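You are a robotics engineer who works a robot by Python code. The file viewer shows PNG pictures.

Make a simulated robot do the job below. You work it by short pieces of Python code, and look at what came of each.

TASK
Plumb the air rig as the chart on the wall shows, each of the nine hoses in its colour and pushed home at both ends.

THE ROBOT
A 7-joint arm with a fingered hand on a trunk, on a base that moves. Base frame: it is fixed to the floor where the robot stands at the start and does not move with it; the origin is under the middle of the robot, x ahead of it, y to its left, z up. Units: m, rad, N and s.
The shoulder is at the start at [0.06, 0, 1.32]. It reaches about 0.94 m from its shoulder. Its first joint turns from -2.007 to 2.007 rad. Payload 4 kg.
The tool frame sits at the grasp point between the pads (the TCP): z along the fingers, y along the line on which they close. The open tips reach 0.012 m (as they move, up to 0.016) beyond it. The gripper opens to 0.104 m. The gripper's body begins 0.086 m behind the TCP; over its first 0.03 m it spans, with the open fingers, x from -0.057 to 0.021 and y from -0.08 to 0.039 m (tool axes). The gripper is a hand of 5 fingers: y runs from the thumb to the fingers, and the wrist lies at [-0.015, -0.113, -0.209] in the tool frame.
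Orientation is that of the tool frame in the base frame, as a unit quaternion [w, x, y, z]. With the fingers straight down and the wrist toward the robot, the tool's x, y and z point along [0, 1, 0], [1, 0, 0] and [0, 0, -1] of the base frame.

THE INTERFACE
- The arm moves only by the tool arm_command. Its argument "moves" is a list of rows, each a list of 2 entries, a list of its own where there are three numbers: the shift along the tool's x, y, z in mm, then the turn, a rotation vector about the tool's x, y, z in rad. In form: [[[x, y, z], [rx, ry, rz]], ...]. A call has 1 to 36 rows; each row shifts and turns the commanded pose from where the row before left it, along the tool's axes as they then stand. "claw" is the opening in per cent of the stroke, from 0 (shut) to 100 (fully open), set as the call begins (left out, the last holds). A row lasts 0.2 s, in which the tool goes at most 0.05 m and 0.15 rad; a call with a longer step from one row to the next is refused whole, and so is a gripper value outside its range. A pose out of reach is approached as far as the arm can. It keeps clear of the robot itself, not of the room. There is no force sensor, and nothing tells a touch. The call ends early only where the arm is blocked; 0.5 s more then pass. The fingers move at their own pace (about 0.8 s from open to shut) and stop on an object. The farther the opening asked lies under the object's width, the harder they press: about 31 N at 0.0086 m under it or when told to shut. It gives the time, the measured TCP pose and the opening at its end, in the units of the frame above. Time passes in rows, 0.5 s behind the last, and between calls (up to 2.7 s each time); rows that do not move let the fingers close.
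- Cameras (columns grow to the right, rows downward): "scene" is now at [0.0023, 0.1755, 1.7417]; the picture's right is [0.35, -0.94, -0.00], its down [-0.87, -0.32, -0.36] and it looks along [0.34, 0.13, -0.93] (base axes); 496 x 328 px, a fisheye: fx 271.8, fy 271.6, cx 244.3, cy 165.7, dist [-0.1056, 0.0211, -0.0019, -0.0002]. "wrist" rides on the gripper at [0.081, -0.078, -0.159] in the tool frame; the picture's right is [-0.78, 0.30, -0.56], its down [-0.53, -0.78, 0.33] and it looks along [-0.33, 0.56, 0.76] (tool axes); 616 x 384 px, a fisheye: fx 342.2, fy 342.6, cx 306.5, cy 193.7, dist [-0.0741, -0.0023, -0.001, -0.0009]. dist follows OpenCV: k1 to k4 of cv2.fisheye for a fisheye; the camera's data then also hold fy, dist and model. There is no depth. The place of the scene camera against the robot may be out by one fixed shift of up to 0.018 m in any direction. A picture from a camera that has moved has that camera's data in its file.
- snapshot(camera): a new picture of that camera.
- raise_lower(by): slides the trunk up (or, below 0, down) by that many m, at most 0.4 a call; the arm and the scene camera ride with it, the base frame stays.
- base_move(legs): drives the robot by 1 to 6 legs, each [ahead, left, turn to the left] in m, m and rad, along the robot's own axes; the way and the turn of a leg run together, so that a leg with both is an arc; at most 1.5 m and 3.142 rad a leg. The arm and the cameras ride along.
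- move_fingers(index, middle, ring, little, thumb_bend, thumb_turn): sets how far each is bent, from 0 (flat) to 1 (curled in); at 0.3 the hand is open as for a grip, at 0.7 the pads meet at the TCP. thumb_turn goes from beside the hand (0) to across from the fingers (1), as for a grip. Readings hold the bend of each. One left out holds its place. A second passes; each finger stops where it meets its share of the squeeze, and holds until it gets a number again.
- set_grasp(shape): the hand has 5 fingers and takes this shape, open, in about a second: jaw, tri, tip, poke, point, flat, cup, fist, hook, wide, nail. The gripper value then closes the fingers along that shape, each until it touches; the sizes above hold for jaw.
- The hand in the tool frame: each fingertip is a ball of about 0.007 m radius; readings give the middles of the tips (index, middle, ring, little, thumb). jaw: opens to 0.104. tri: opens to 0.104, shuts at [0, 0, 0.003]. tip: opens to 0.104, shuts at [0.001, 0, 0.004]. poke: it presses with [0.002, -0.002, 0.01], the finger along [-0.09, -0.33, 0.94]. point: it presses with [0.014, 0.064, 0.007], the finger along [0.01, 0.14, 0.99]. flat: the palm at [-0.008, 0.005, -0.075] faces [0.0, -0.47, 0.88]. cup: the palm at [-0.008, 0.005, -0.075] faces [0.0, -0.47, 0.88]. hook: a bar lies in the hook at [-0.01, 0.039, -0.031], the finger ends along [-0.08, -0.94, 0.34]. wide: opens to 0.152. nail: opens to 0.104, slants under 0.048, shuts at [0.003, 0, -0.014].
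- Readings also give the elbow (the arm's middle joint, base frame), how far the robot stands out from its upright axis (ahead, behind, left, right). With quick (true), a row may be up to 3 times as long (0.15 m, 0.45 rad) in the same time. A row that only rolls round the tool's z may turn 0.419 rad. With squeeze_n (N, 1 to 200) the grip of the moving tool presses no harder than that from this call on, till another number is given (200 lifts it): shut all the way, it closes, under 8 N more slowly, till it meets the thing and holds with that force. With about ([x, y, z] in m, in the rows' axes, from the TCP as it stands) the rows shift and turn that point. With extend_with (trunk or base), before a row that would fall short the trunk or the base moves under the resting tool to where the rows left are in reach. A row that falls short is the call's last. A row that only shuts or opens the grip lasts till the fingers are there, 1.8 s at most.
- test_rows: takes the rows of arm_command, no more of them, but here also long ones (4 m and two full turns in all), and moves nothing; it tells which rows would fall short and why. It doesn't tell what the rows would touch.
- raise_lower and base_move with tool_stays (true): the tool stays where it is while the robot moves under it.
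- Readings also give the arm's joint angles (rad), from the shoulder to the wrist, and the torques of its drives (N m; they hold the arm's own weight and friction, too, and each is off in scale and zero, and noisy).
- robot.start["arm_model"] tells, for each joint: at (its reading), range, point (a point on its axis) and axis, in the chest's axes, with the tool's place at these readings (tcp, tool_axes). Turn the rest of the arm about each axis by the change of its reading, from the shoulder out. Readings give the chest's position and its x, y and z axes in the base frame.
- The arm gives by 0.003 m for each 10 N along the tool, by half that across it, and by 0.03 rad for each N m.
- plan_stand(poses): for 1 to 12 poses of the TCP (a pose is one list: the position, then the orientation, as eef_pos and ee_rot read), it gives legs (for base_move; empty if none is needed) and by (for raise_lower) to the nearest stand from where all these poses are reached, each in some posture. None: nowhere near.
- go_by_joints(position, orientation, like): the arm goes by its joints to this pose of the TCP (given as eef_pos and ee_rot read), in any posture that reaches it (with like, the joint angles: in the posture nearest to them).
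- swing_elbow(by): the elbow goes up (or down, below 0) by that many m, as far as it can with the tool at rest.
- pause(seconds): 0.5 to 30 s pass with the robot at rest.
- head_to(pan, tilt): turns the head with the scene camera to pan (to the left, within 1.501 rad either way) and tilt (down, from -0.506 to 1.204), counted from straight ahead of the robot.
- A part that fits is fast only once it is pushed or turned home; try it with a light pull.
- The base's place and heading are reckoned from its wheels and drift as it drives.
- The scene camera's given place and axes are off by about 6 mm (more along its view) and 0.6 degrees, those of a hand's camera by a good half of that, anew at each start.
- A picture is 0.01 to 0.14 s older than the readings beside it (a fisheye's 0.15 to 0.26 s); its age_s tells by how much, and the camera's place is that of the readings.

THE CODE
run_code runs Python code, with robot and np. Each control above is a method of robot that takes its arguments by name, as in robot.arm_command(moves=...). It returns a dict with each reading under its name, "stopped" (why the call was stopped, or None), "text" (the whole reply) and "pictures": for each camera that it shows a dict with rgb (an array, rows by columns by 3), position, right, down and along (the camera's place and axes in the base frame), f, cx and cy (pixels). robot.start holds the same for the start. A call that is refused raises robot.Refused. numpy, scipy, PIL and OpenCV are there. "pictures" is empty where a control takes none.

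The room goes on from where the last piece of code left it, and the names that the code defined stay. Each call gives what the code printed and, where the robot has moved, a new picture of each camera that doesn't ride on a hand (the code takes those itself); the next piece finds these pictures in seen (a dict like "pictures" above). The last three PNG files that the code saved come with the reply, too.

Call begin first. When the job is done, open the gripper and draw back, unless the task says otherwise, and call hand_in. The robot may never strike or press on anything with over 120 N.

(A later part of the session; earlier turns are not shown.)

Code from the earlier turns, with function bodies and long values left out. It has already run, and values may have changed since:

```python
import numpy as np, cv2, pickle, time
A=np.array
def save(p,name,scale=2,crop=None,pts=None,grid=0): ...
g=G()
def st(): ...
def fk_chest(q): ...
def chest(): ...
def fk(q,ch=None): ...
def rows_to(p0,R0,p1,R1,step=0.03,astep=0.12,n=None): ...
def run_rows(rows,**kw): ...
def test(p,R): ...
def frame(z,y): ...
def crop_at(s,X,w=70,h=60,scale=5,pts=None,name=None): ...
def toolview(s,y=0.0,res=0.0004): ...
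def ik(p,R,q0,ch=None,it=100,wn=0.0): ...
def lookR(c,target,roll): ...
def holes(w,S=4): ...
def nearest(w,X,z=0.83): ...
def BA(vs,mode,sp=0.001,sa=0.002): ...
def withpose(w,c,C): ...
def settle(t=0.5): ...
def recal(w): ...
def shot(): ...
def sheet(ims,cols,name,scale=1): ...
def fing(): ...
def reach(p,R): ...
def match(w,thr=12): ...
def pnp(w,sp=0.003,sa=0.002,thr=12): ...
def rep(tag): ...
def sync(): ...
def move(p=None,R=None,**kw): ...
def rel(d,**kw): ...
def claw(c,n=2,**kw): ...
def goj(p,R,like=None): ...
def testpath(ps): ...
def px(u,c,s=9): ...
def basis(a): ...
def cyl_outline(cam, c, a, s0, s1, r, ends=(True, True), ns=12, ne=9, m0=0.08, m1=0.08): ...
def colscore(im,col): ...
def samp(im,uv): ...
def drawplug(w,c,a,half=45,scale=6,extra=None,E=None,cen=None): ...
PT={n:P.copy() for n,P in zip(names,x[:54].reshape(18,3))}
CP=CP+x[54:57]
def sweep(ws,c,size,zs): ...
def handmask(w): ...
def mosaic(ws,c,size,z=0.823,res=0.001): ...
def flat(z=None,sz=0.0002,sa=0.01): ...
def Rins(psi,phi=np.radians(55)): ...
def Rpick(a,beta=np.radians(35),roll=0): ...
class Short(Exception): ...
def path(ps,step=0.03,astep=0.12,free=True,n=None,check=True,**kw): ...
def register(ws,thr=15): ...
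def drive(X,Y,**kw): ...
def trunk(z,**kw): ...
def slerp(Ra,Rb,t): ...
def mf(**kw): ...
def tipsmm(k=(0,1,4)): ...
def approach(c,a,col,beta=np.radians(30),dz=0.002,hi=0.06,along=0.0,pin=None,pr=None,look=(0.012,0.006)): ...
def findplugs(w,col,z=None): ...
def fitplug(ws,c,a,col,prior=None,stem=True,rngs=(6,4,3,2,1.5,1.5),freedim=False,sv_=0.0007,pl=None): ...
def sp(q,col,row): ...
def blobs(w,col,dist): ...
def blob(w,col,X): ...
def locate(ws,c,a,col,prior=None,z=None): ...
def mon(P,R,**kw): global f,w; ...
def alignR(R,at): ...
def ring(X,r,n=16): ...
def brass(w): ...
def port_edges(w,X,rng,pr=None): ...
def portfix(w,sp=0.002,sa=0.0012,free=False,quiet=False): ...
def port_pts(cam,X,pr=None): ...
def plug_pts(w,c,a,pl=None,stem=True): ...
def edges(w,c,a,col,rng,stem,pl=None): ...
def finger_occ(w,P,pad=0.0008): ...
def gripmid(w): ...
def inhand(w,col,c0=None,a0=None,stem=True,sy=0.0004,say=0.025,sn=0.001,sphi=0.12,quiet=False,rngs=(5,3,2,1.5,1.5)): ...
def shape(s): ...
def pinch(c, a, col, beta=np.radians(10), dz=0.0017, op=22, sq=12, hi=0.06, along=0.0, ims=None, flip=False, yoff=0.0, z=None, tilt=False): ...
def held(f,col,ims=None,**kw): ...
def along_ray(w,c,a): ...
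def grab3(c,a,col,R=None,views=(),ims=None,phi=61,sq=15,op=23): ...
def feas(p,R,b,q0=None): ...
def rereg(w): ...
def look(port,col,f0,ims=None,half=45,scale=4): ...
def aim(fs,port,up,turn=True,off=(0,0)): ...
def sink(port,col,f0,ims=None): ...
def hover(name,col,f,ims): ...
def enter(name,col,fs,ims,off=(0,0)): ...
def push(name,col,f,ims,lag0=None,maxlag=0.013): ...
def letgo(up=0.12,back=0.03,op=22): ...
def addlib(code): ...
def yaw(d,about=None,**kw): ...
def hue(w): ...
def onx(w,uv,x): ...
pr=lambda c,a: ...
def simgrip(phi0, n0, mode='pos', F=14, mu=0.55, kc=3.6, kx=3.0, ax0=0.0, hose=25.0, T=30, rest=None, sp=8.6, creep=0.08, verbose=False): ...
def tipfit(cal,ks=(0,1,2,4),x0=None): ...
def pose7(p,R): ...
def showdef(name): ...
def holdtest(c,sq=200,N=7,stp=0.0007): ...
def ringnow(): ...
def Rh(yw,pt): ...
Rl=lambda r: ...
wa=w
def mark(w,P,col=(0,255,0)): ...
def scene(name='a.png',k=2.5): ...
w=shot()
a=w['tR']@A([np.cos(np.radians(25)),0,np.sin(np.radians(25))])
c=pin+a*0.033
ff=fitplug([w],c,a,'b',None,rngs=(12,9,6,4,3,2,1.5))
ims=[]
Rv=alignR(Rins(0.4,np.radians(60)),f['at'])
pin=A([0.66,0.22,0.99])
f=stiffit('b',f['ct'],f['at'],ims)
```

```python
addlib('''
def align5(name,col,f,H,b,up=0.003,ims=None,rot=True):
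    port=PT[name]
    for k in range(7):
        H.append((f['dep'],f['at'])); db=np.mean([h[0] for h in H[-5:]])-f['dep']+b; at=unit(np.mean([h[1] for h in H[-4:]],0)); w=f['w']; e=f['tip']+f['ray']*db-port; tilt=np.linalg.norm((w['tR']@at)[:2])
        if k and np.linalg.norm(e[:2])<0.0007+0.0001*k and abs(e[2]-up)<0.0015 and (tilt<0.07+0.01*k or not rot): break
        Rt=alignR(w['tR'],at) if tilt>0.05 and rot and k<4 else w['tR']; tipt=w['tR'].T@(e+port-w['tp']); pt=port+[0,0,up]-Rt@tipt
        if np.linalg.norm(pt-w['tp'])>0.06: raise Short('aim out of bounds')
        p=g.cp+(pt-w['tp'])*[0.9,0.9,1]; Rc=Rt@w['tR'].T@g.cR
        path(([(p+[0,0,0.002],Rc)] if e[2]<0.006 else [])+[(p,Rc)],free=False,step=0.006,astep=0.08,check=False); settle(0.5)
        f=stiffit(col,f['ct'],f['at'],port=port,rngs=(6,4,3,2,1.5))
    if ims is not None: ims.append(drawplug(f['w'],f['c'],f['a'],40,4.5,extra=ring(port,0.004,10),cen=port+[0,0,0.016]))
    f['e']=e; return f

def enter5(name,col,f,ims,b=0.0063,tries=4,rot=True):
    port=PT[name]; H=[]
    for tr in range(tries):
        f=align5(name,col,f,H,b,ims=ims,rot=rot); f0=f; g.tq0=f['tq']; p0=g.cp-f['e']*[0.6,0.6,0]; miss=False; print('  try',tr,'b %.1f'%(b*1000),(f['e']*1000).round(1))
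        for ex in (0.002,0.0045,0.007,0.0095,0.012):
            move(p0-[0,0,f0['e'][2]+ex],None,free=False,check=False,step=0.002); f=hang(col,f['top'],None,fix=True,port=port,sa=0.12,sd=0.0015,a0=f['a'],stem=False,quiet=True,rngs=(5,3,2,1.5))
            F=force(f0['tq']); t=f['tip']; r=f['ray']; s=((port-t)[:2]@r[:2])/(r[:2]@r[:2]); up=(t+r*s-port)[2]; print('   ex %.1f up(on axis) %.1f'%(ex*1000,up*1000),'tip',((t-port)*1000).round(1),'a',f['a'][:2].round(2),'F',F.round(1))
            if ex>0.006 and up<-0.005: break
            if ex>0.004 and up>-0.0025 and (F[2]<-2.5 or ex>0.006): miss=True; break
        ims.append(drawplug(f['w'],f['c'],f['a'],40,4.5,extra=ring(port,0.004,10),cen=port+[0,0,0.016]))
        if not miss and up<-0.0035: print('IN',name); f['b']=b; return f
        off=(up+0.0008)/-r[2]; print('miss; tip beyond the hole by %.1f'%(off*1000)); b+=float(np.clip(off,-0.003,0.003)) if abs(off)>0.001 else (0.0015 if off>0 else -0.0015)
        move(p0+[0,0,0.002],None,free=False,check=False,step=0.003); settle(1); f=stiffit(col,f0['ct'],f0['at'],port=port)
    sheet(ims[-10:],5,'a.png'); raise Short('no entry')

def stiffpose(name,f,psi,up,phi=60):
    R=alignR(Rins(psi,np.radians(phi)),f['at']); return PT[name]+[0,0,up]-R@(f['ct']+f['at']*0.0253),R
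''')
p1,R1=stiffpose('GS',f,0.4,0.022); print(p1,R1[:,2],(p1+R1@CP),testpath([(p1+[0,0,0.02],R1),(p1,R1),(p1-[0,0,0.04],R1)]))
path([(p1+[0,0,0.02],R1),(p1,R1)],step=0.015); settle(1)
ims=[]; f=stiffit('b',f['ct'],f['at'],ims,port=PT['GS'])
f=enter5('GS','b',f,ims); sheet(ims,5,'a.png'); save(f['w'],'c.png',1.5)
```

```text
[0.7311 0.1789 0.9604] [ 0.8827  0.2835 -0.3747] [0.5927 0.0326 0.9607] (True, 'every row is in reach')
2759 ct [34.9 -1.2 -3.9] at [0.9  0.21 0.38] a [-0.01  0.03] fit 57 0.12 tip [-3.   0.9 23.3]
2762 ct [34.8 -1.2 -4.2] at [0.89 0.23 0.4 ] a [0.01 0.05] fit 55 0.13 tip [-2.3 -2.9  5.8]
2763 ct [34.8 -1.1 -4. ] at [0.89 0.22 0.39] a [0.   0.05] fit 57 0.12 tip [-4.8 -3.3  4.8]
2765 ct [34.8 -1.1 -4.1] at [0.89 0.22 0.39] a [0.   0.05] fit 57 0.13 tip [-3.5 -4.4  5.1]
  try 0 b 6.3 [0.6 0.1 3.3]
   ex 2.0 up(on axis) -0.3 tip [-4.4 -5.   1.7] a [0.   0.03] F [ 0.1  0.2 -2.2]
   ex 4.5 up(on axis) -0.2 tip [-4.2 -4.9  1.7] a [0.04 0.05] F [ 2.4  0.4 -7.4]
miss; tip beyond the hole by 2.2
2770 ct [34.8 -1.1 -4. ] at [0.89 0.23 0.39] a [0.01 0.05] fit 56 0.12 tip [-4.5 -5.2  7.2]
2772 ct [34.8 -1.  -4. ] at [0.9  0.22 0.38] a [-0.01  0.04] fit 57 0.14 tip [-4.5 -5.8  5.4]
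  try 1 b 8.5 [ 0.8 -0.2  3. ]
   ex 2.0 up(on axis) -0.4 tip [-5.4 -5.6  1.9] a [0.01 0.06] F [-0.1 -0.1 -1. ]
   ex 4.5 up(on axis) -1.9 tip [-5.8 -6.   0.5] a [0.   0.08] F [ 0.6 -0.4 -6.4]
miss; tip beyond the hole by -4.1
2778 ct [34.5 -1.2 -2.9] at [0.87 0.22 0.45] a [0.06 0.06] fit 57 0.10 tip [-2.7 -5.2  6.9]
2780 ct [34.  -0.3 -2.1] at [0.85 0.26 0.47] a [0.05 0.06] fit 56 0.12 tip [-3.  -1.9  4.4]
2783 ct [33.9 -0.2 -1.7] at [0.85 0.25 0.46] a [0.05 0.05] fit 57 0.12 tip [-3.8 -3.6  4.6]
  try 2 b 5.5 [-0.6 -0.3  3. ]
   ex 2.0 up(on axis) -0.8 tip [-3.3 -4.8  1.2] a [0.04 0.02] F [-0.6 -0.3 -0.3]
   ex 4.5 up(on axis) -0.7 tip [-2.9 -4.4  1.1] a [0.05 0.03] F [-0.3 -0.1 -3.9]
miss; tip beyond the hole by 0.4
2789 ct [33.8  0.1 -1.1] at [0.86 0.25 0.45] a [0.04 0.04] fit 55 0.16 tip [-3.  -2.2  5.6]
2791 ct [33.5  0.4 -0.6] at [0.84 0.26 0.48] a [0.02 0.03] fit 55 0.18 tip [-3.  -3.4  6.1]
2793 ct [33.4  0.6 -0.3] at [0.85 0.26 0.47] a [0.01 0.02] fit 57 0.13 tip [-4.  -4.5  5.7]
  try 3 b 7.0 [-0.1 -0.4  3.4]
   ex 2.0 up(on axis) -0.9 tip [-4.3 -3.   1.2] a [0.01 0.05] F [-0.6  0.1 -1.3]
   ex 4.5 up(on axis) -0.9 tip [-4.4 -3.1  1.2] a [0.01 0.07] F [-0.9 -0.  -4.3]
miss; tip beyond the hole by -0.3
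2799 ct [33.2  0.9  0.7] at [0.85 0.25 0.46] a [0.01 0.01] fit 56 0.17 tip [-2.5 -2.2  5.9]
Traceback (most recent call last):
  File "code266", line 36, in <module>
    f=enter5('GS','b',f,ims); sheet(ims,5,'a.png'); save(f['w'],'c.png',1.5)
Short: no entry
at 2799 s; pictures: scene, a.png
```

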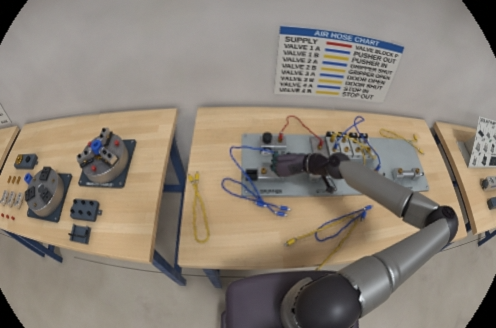

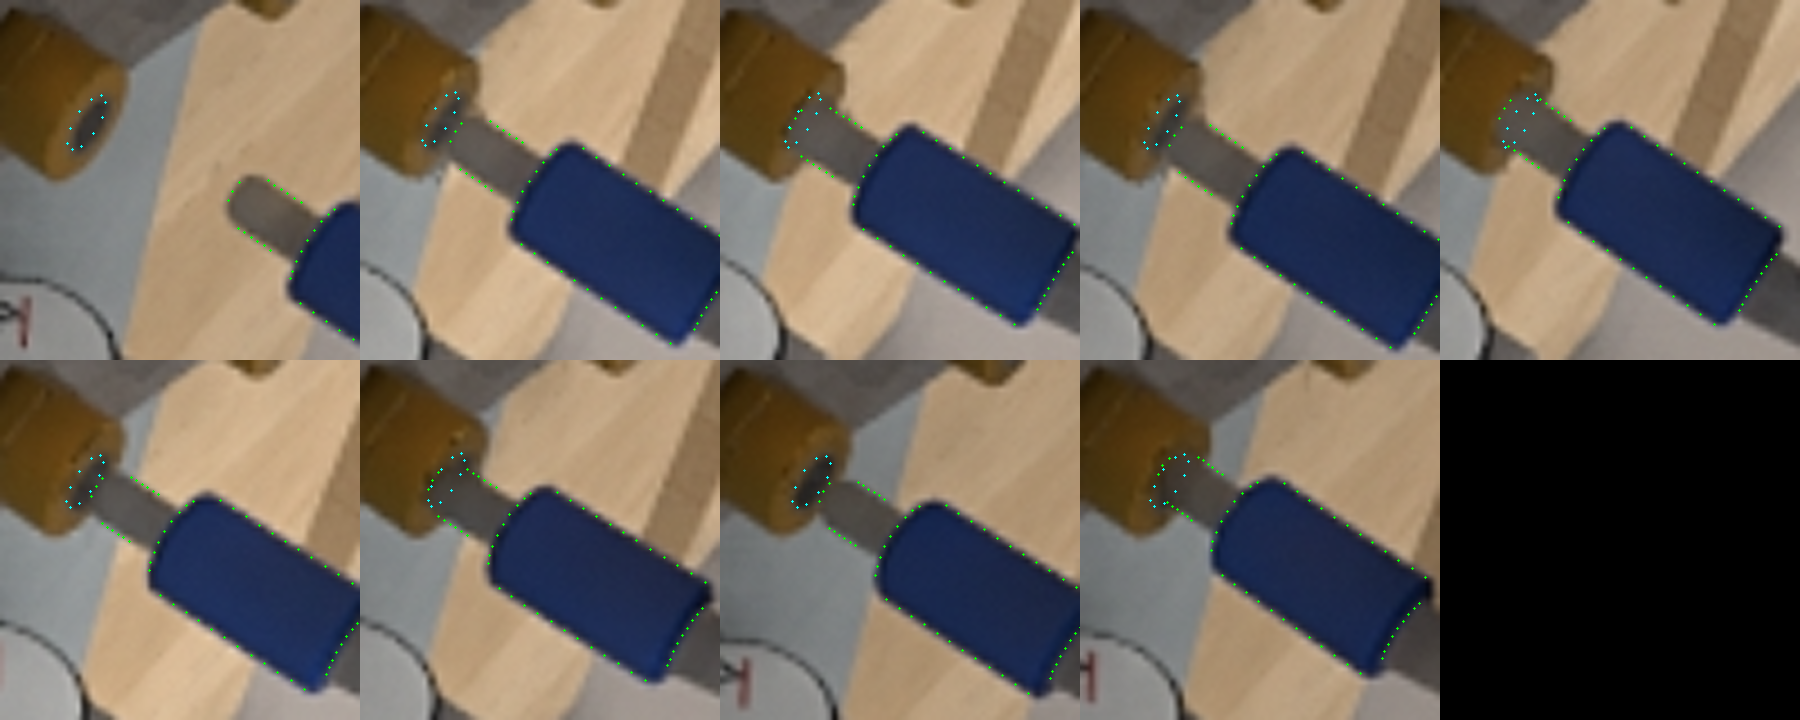

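```python
addlib('''
def onaxis(f,port,up=0.0):
    # point of the tip's ray that is over the port, and the side miss
    t=f['tip']; r=f['ray']; s=((port-t)[:2]@r[:2])/(r[:2]@r[:2]); q=t+r*s-port; return q,s

def peck(name,col,f,ims,ds,b,Fl=1.6,deep=0.0045):
    port=PT[name]; dep=np.linalg.norm(f['tip']-f['w']['position'])+b; log=[]
    for d in ds:
        for k in range(4):
            w=f['w']; tip=w['position']+f['ray']*(dep+d); e=tip-port; hd=unit(f['ray']*[1,1,0]); l=np.cross([0,0,1.],hd)
            if k and abs(e@l)<0.0004+0.0001*k and abs(e@hd)<0.0006 and 0.001<e[2]<0.004: break
            move(g.cp-e*[0.9,0.9,1]+[0,0,0.0025],None,free=False,check=False,step=0.003); f=stiffit(col,f['ct'],f['at'],port=port,rngs=(4,3,2,1.5),quiet=True)
        p0=g.cp-e*[0.5,0.5,0]; z0=e[2]; tq0=f['tq']; f0=f; hit=False
        for ex in np.arange(0.0005,deep+0.0031,0.001):
            move(p0-[0,0,z0+ex],None,free=False,check=False,step=0.002); F=force(tq0)
            if F[2]<-Fl: hit=True; break
        f=hang(col,f['top'],None,fix=True,port=port,sa=0.12,sd=0.0015,a0=f['a'],stem=False,quiet=True,rngs=(5,3,2,1.5)); q,s=onaxis(f,port)
        print('b %.1f: ex %.1f F'%((b+d)*1000,ex*1000),F.round(1),'up %.1f side %.1f'%(q[2]*1000,q@l*1000),'fit depth %.1f'%(s*1000),'a',f['a'][:2].round(2),'handz %.1f'%((f['w']['tp'][2]-port[2])*1000))
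        ims.append(drawplug(f['w'],f['c'],f['a'],40,4.5,extra=ring(port,0.004,10),cen=port+[0,0,0.016]))
        if q[2]<-0.0035: g.tq0=tq0; print('IN'); return f,True
        move(p0,None,free=False,check=False,step=0.003); f=stiffit(col,f0['ct'],f0['at'],port=port,rngs=(4,3,2,1.5),quiet=True)
    return f,False

def stiffit(col,ct,at,ims=None,port=None,sa=0.15,sd=0.004,rngs=(9,6,4,3,2,1.5),q=False,quiet=False):
    w=shotq() if q else shot()
    if port is not None: w=portfix(w,sp=0.0012,quiet=True)
    c=w['tp']+w['tR']@ct; a=w['tR']@at; r=unit(c-w['position'])
    f=fitplug([w],c,a,col,lambda cc,aa:np.r_[(aa-a)/sa,((cc-c)@r)/sd],rngs=rngs)
    f['w']=w; f['ct']=w['tR'].T@(f['c']-w['tp']); f['at']=w['tR'].T@f['a']; f['top']=f['ct']-f['at']*0.021; f['tip']=f['c']+f['a']*0.0253; f['ray']=unit(f['tip']-w['position']); f['dep']=np.linalg.norm(f['top']-CP); f['tq']=A(g.last['joint torques']); g.f=f
    if not quiet: print('%.0f ct'%g.last['t'],(f['ct']*1000).round(1),'at',f['at'].round(2),'a',f['a'][:2].round(2),'fit',f['n'],'%.2f'%f['rms'],'tip',f['tip'].round(4) if port is None else ((f['tip']-port)*1000).round(1))
    if ims is not None: ims.append(drawplug(w,f['c'],f['a'],45,4) if port is None else drawplug(w,f['c'],f['a'],40,4.5,extra=ring(port,0.004,10),cen=port+[0,0,0.016]))
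    if f['n']<18: save(w,'b.png',1.5); raise Short('plug fit lost %s'%tipsmm())
    return f
''')
f=g.f; ims=[]; f=stiffit('b',f['ct'],f['at'],ims,port=PT['GS']); print(tipsmm())
f,ok=peck('GS','b',f,ims,[0,-0.0015,0.0015,-0.003,0.003,-0.0045,0.0045],0.003); sheet(ims,5,'a.png')
```

```text
2800 ct [33.3  0.6 -0.3] at [0.83 0.27 0.49] a [0.03 0.04] fit 56 0.15 tip [-2.7 -2.   6.3]
[[3.6, 3.2, -13.1], [-9.2, -2.3, -59.1], [3.0, -11.7, -15.1]]
b 3.0: ex 0.5 F [ 1.6  1.1 -1.6] up -1.0 side -0.4 fit depth 4.8 a [0.03 0.02] handz 54.7
b 1.5: ex 2.5 F [ 1.7  1.3 -2.2] up -1.3 side 0.1 fit depth 2.4 a [0.02 0.05] handz 53.0
b 4.5: ex 1.5 F [ 1.6  1.2 -1.9] up -0.9 side -0.3 fit depth 4.4 a [0.03 0.04] handz 54.4
b 0.0: ex 2.5 F [ 1.3  0.8 -2.4] up -1.7 side 0.2 fit depth 1.7 a [0.01 0.02] handz 52.0
b 6.0: ex 3.5 F [ 2.   1.8 -2.6] up -0.8 side 0.9 fit depth 6.6 a [0.02 0.04] handz 54.8
b -1.5: ex 0.5 F [ 1.1  0.7 -4.4] up 1.6 side 0.0 fit depth -2.4 a [0.04 0.04] handz 53.2
b 7.5: ex 1.5 F [ 1.7  1.4 -1.9] up -2.6 side -0.8 fit depth 8.5 a [0.01 0.03] handz 54.4
at 2851 s; pictures: scene, a.png
```

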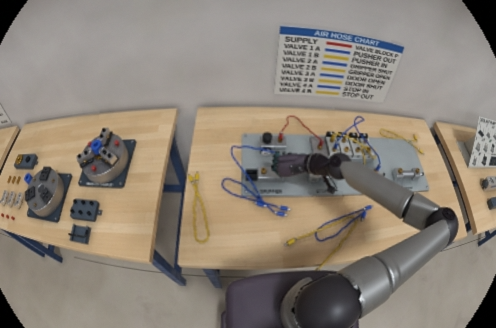

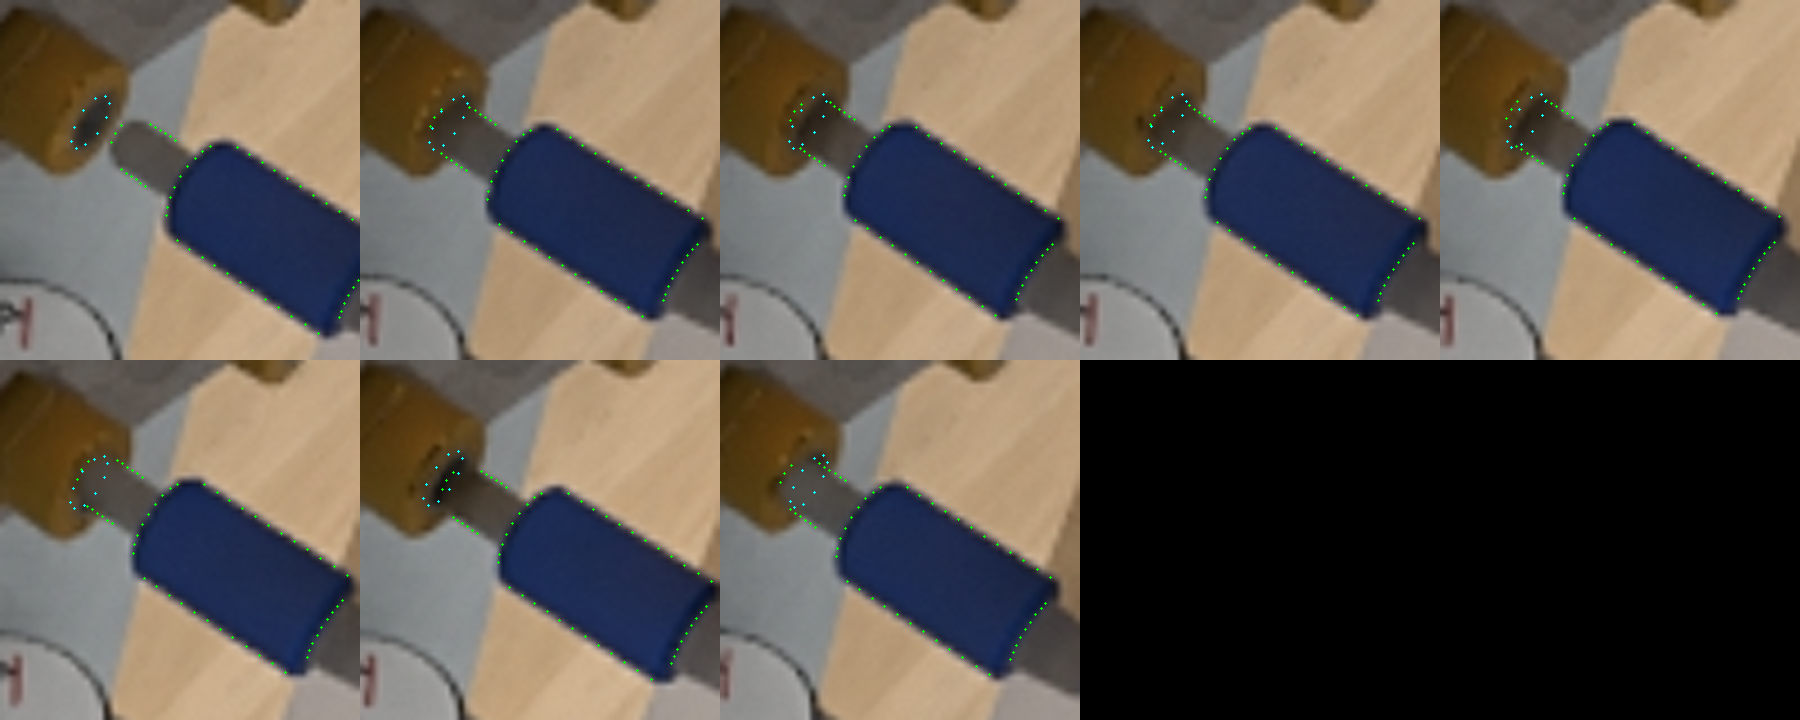

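```python
ims=[]; f=enter5('GS','b',f,ims,b=0.0003,tries=2,rot=False); sheet(ims,5,'a.png')
```

```text
2853 ct [32.8  1.7  1.7] at [0.85 0.26 0.46] a [0.   0.02] fit 57 0.13 tip [1.3 0.9 2.6]
2856 ct [33.   1.1  0.8] at [0.84 0.26 0.47] a [0.01 0.03] fit 55 0.10 tip [-0.2 -1.1  3. ]
  try 0 b 0.3 [ 0.2 -0.6  2.7]
   ex 2.0 up(on axis) -1.7 tip [-1.7 -1.6 -0.7] a [0.03 0.03] F [-0.1 -0.1 -1.1]
   ex 4.5 up(on axis) -3.1 tip [-1.7 -1.7 -2.1] a [0.04 0.03] F [-0.1 -0.1 -2.6]
   ex 7.0 up(on axis) -5.7 tip [-1.6 -1.4 -4.9] a [0.05 0.04] F [ 0.1  0.1 -3.6]
IN GS
at 2860 s; pictures: scene, a.png
```

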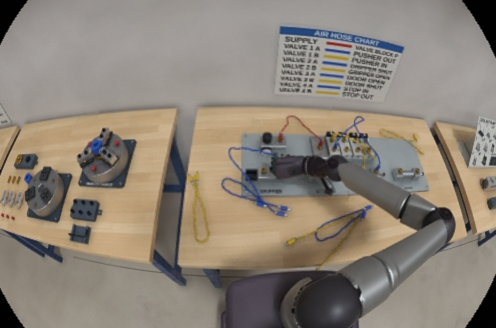

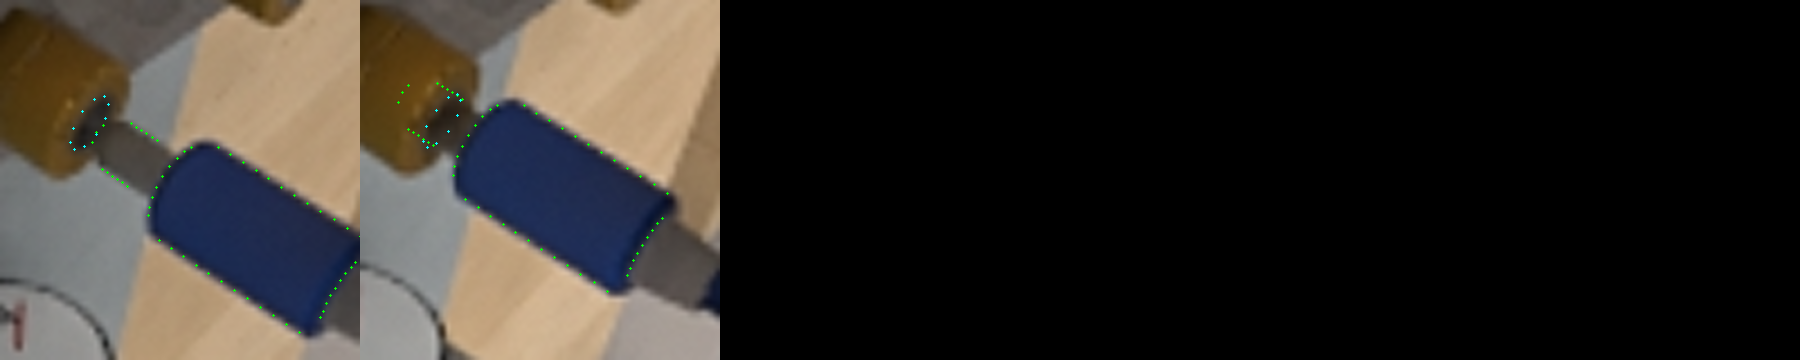

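```python
addlib('''
def pushhose(name,col,f,ims,tq0=None,Fmax=17,n=10,release=True,opn=30):
    port=PT[name]; tq0=g.tq0 if tq0 is None else tq0; f=seat(port,col,f,ims); p=g.cp.copy(); Rc=g.cR.copy(); dp1,dw1=give([0,0,-1]); y=unit(Rc[:,1]*[1,1,0]); h=np.cross(y,[0,0,1.]); ok=0; F=force(tq0); r0=f['rel'].copy()
    for k in range(n):
        p=p+f['a']*[1,1,0]*0.028+(dp1*(3 if F[2]>-13 else 1.5)-[0,0,0.0008] if k or F[2]>-5 else 0)
        path([(p,None)]+[(p+0.0012*(h*i+y*j),None) for i,j in ((1,0),(0,1),(-1,0),(0,-1),(0,0))],free=False,check=False,step=0.004); f=seat(port,col,f); F=force(tq0); print('   F',F.round(1),tipsmm((0,4)))
        if f['gap']<0.0028 and f['n']>18: ok+=1
        if (ok and F[2]<-10) or ok>=3 or F[2]<-Fmax or np.linalg.norm(f['a'][:2])>0.2: break
        if f['rel'][2]<r0[2]-0.005 or np.linalg.norm((f['rel']-r0)[:2])>0.008: print('link folds'); break
    ims.append(drawplug(f['w'],f['c'],f['a'],45,4,cen=port+[0,0,0.018]))
    move(p+dp1*F[2]*0.75+[0,0,0.001],None,free=False,check=False,step=0.004)
    if ok and release:
        claw(opn,3); move(g.cp-g.cR[:,2]*0.04+[0,0,0.012],None,step=0.012,check=False); f=seat(port,col,f,ims)
        if f['gap']<0.003: DONE.add(name)
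    print(name,'HOME' if name in DONE else 'NOT home'); return f
''')
f=pushhose('GS','b',f,ims); sheet(ims,5,'a.png'); save(f['w'],'c.png',1.5)
```

```text
2860 gap 5.9 scan 6.0 dz 0.8 a [0.04 0.03] fit 42 43 grip-c [-1.5  2.  32.3] tq -14.95
2863 gap 5.2 scan 5.4 dz 1.2 a [0.01 0.02] fit 42 37 grip-c [-0.1  3.3 31.3] tq -14.85
   F [-0.4  0.1 -5.1] [[3.6, 3.2, -13.1], [3.0, -11.7, -15.1]]
2865 gap 4.8 scan 4.8 dz 0.8 a [0.02 0.01] fit 42 34 grip-c [-0.3  3.8 30.8] tq -14.61
   F [ 0.   0.3 -6.2] [[3.6, 3.2, -13.1], [3.0, -11.7, -15.1]]
2866 gap 4.5 scan 4.6 dz 0.8 a [0.02 0.02] fit 42 33 grip-c [-0.2  3.5 30.7] tq -14.48
   F [ 0.1  0.1 -6.3] [[3.6, 3.2, -13.1], [3.0, -11.7, -15.1]]
2869 gap 4.6 scan 4.6 dz 0.2 a [0.03 0.01] fit 42 35 grip-c [ 0.1  4.6 30.1] tq -14.1
   F [ 0.2  0.6 -7.4] [[3.6, 3.2, -13.1], [3.0, -11.7, -15.1]]
2870 gap 4.5 scan 4.6 dz 1.0 a [0.03 0.01] fit 42 36 grip-c [ 1.   5.  29.2] tq -14.14
   F [ 0.6  0.2 -9. ] [[3.6, 3.2, -13.1], [3.0, -11.7, -15.1]]
2872 gap 4.5 scan 4.6 dz 0.8 a [0.04 0.02] fit 42 35 grip-c [ 0.9  5.5 28.7] tq -13.78
   F [-0.1  0.2 -9.7] [[3.6, 3.2, -13.1], [3.0, -11.7, -15.1]]
2874 gap 2.6 scan 2.6 dz -0.4 a [0.02 0.01] fit 42 35 grip-c [ 2.   6.5 29.2] tq -13.7
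   F [ 0.4  0.9 -8.6] [[3.6, 3.2, -13.1], [2.7, -11.7, -15.4]]
2876 gap 1.7 scan 2.0 dz -1.0 a [0.02 0.01] fit 42 31 grip-c [ 1.8  6.  29.3] tq -13.71
   F [ 0.5  0.6 -8.5] [[3.6, 3.2, -13.1], [2.7, -11.7, -15.4]]
2878 gap 1.2 scan 1.6 dz -1.0 a [-0. -0.] fit 42 30 grip-c [ 1.9  6.1 28.4] tq -13.79
   F [  0.7   0.7 -10.6] [[3.6, 3.2, -13.1], [2.7, -11.7, -15.4]]
2882 gap 0.9 scan 1.4 dz -1.4 a [-0.03 -0.  ] fit 40 34 grip-c [-32.   -0.   57.5] tq -14.44
GS HOME
at 2882 s; pictures: scene, a.png, c.png
```

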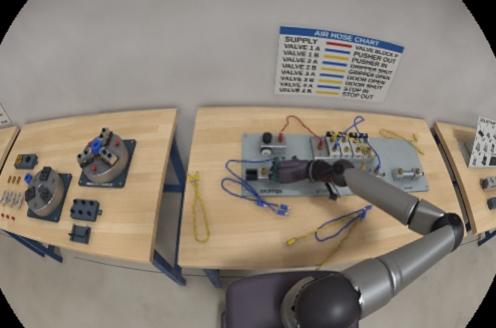

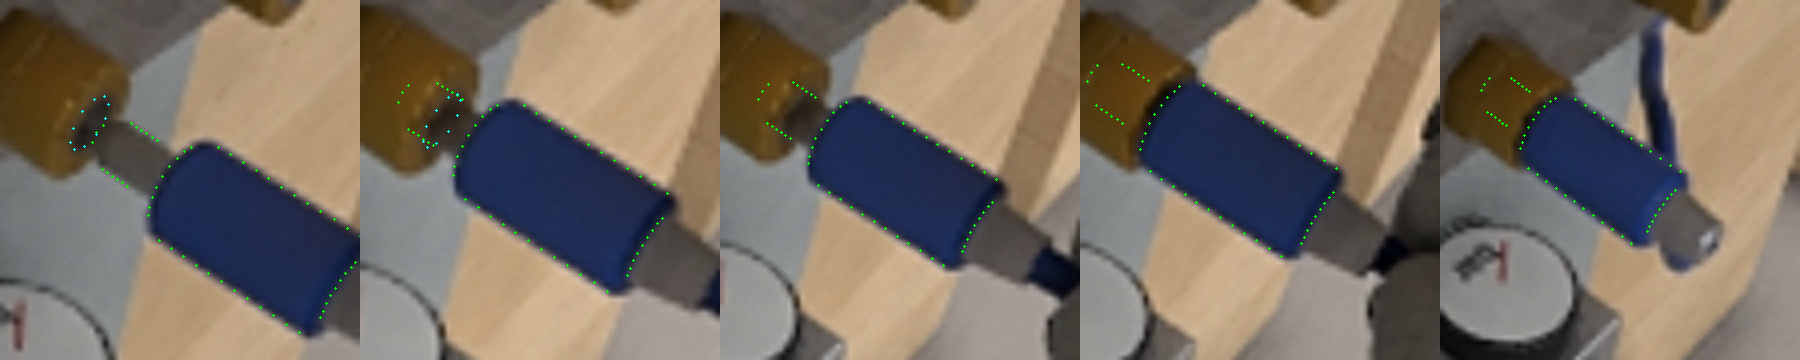

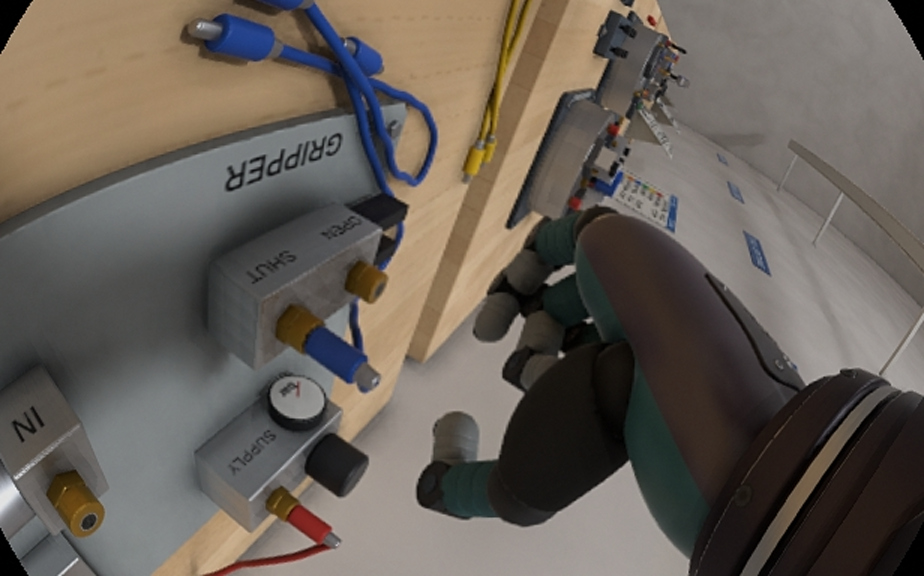

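```python
rel([0,0,0.06],check=False)
w=look_top((0.64,0.27),size=(0.44,0.44),psi=-0.6,h=0.32,res=0.00045,px=(230,170)); save(w,'c.png',2)
```

```text
at 2887 s; pictures: scene, b.png, c.png
```

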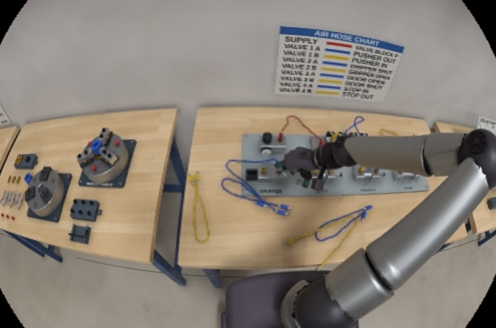

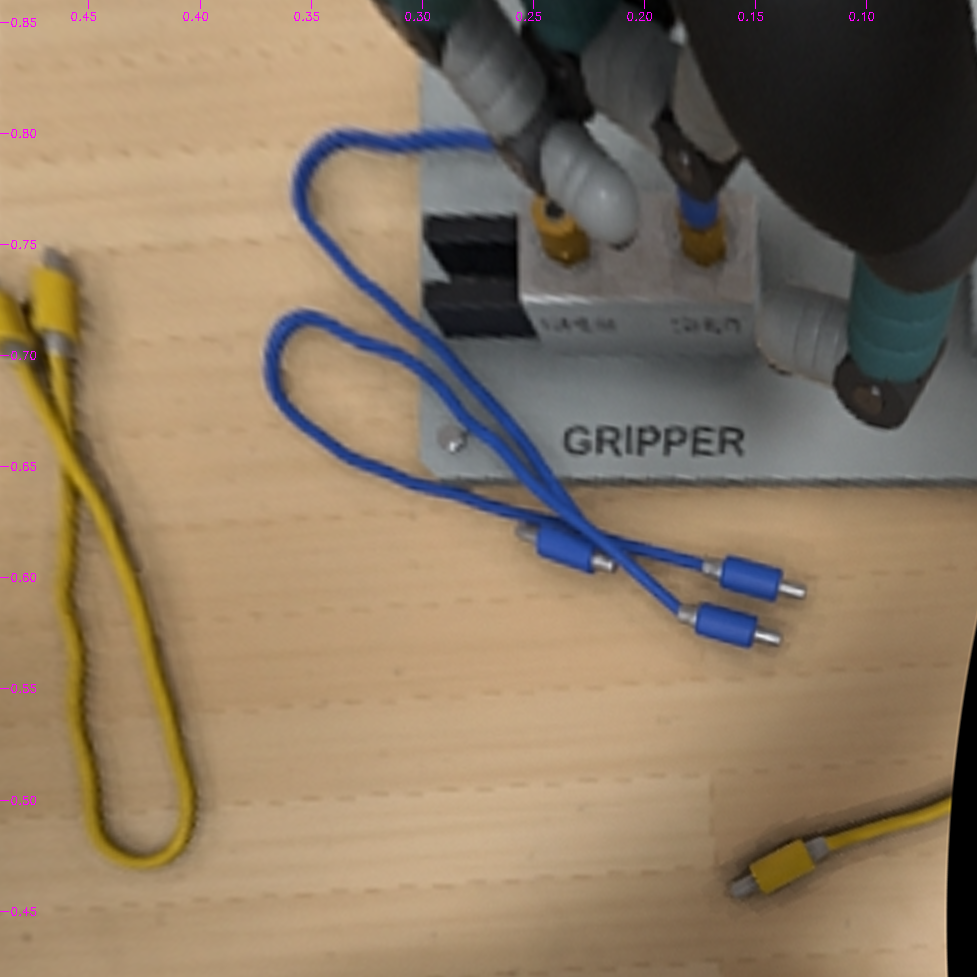

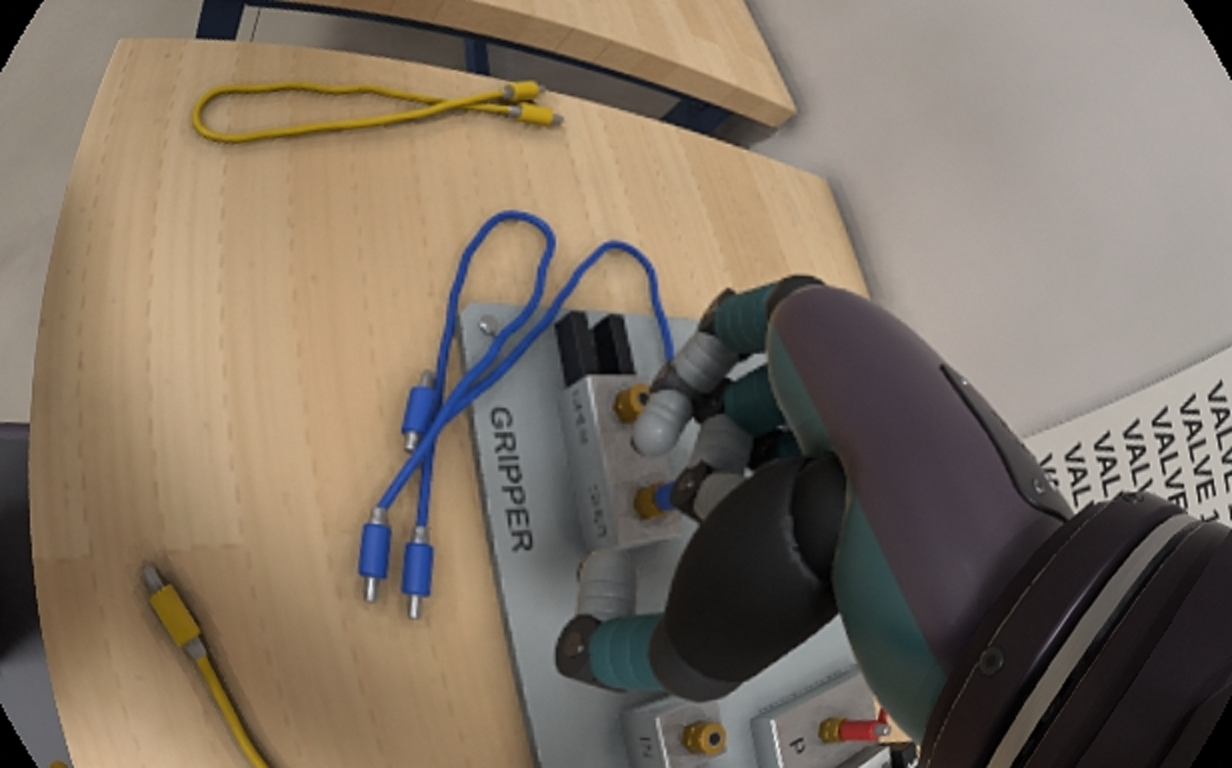

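```python
w=look_top((0.60,0.20),size=(0.16,0.14),psi=0.5,h=0.26,res=0.00018,px=(200,170)); print(g.p)
hp,d=flatgrab(wa,(0.578,0.163),(-0.2,-1),'b',name='c.png')
```

```text
[0.696  0.1786 0.93  ]
found [0.5797 0.1635 0.8273] [-0.25 -0.97 -0.  ] 52 0.3
kink -22 d [-0.59 -0.81  0.  ] psi 0.94 hp [0.5919 0.1936 0.8274]
at 2890 s; pictures: scene, b.png, c.png
```

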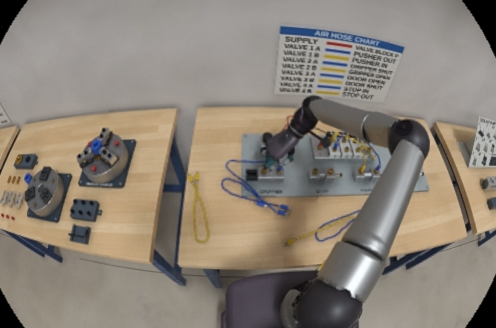

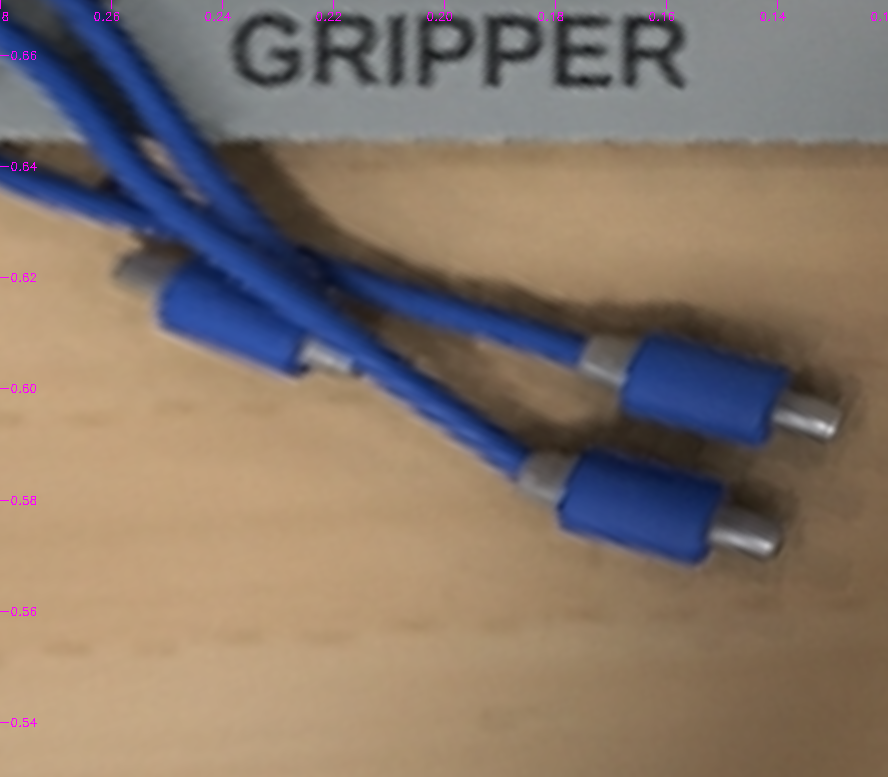

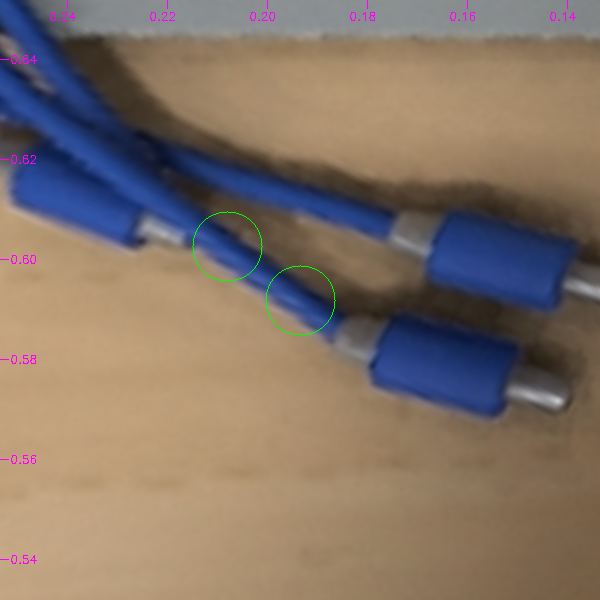

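```python
rel([0,0,0.06],check=False)
hp2=hp+A([-0.81,0.59,0])*0.0012
R=npinch(hp2,d,beta=25,op=11,good=True,zmin=1.0)
ims=[]; save(g.wpre,'b.png',1.5)
rel([0,0,0.02],step=0.01,check=False); pin=g.cp+g.cR@PNAIL
ringto([(pin+[0,-0.01,0.06],g.cR),(pin+[0.0,-0.04,0.11],Rins(0.6,np.radians(30)))],astep=0.12); settle(1.2); w=shot(); save(w,'c.png',1.5); print(tipsmm())
```

```text
posture [ 0.18  0.98  0.44  1.43 -0.13  1.53 -2.08]
touch after 4 mm, F -3.3, z 0.8173
npinch gap 14.5 [[4.8, 5.4, -13.6], [-7.3, -3.7, -53.7], [2.7, -9.1, -14.2]]
[[4.1, 4.7, -13.6], [-7.5, -1.7, -58.8], [2.4, -10.3, -14.7]]
at 2913 s; pictures: scene, b.png, c.png
```

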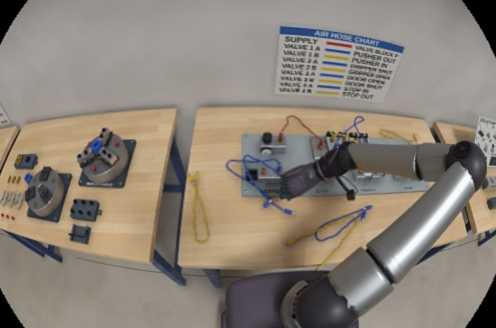

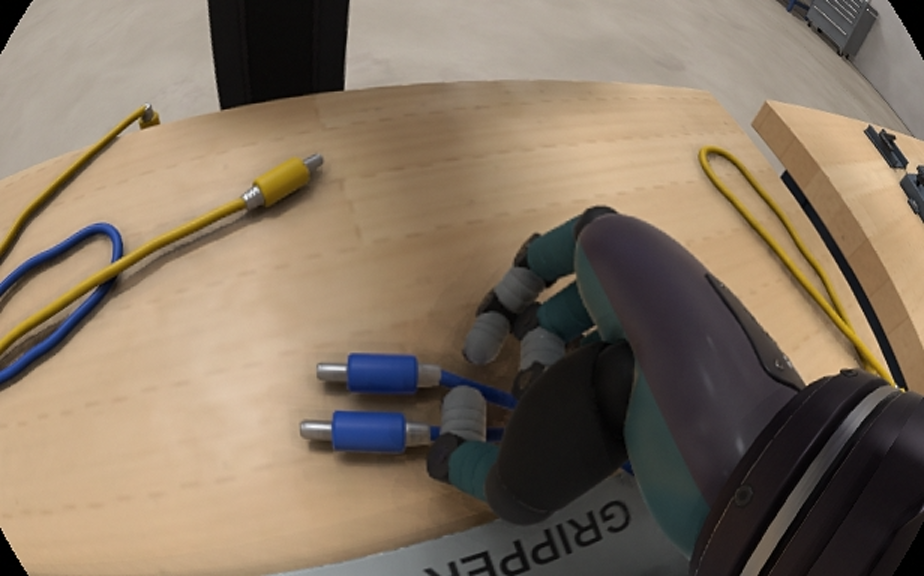

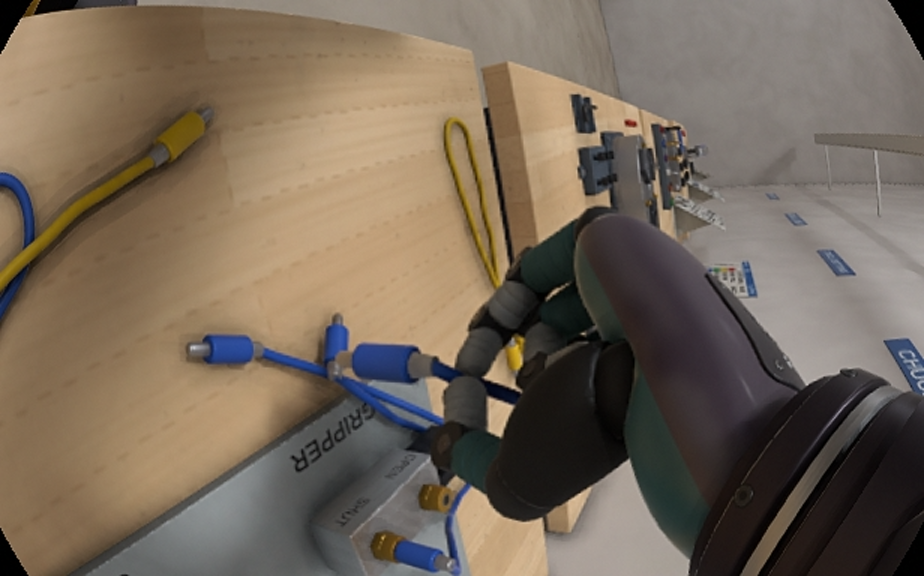

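```python
f=findhang('b',ims); v=linkinfo(f,0.005); sheet(ims,5,'a.png')
for psi in (0.3,0.6,0.9,1.1):
    for phi in (50,60):
        p1,R1=hangpose('SI',f,Rins(psi,np.radians(phi)),0.02); print(psi,phi,(p1+R1@CP).round(3),testpath([(p1+[-0.05,0,0.02],R1),(p1,R1),(p1-[0,0,0.04],R1)]))
```

```text
2915 top [16.  -3.2 -9.4] dep 186.1 a [0.02 0.02] fit 57 0.15 tip [0.5869 0.1489 0.9021]
link [10.9  1.7  8.9] len 14.2 angle 39
0.3 50 [ 0.587 -0.089  0.996] (True, 'every row is in reach')
0.3 60 [ 0.582 -0.091  0.967] (True, 'every row is in reach')
0.6 50 [ 0.629 -0.123  0.996] (True, 'every row is in reach')
0.6 60 [ 0.625 -0.126  0.967] (True, 'every row is in reach')
0.9 50 [ 0.679 -0.142  0.996] (True, 'every row is in reach')
0.9 60 [ 0.676 -0.147  0.967] (True, 'every row is in reach')
1.1 50 [ 0.715 -0.146  0.996] (True, 'every row is in reach')
1.1 60 [ 0.712 -0.152  0.967] (False, "would fall short: row 2, 3 (row 2: the arm would meet the robot's body; short by 0.003 m and 0.0 rad; another posture of the arm reaches the last pose; with extend_with the robot looks for a place from which the rows are in reach)")
at 2916 s; pictures: scene, a.png
```

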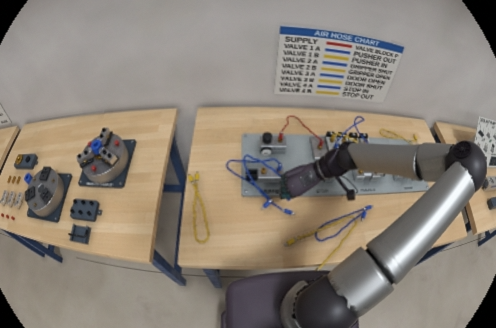

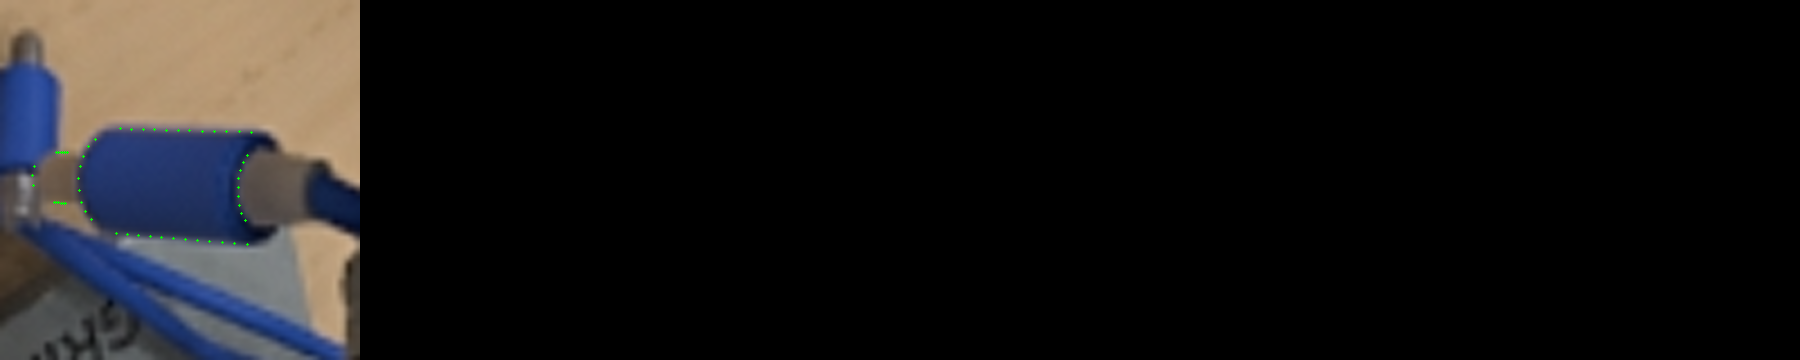

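```python
R1=Rins(0.6,np.radians(57)); p1,_=hangpose('SI',f,R1,0.02)
ps=[(A([0.60,0.02,0.97])-Rins(0.6,np.radians(35))@PNAIL,Rins(0.6,np.radians(35))),(p1+[-0.05,-0.02,0.025],R1),(p1,R1)]
print(testpath(ps)); path(ps,step=0.015,astep=0.08); settle(1.5)
ims=[]; f=hang('b',f['top'],ims,fix=True,port=PT['SI']); linkinfo(f,0.005); save(f['w'],'c.png',1.5); sheet(ims,5,'a.png')
```

```text
(True, 'every row is in reach')
2923 top [15.9 -3.6 -9. ] dep 186.2 a [0.03 0.01] fit 57 0.18 tip [ 2.1 -1.9 20.9]
link [10.9  1.3  9.3] len 14.4 angle 41
at 2924 s; pictures: scene, c.png, a.png
```

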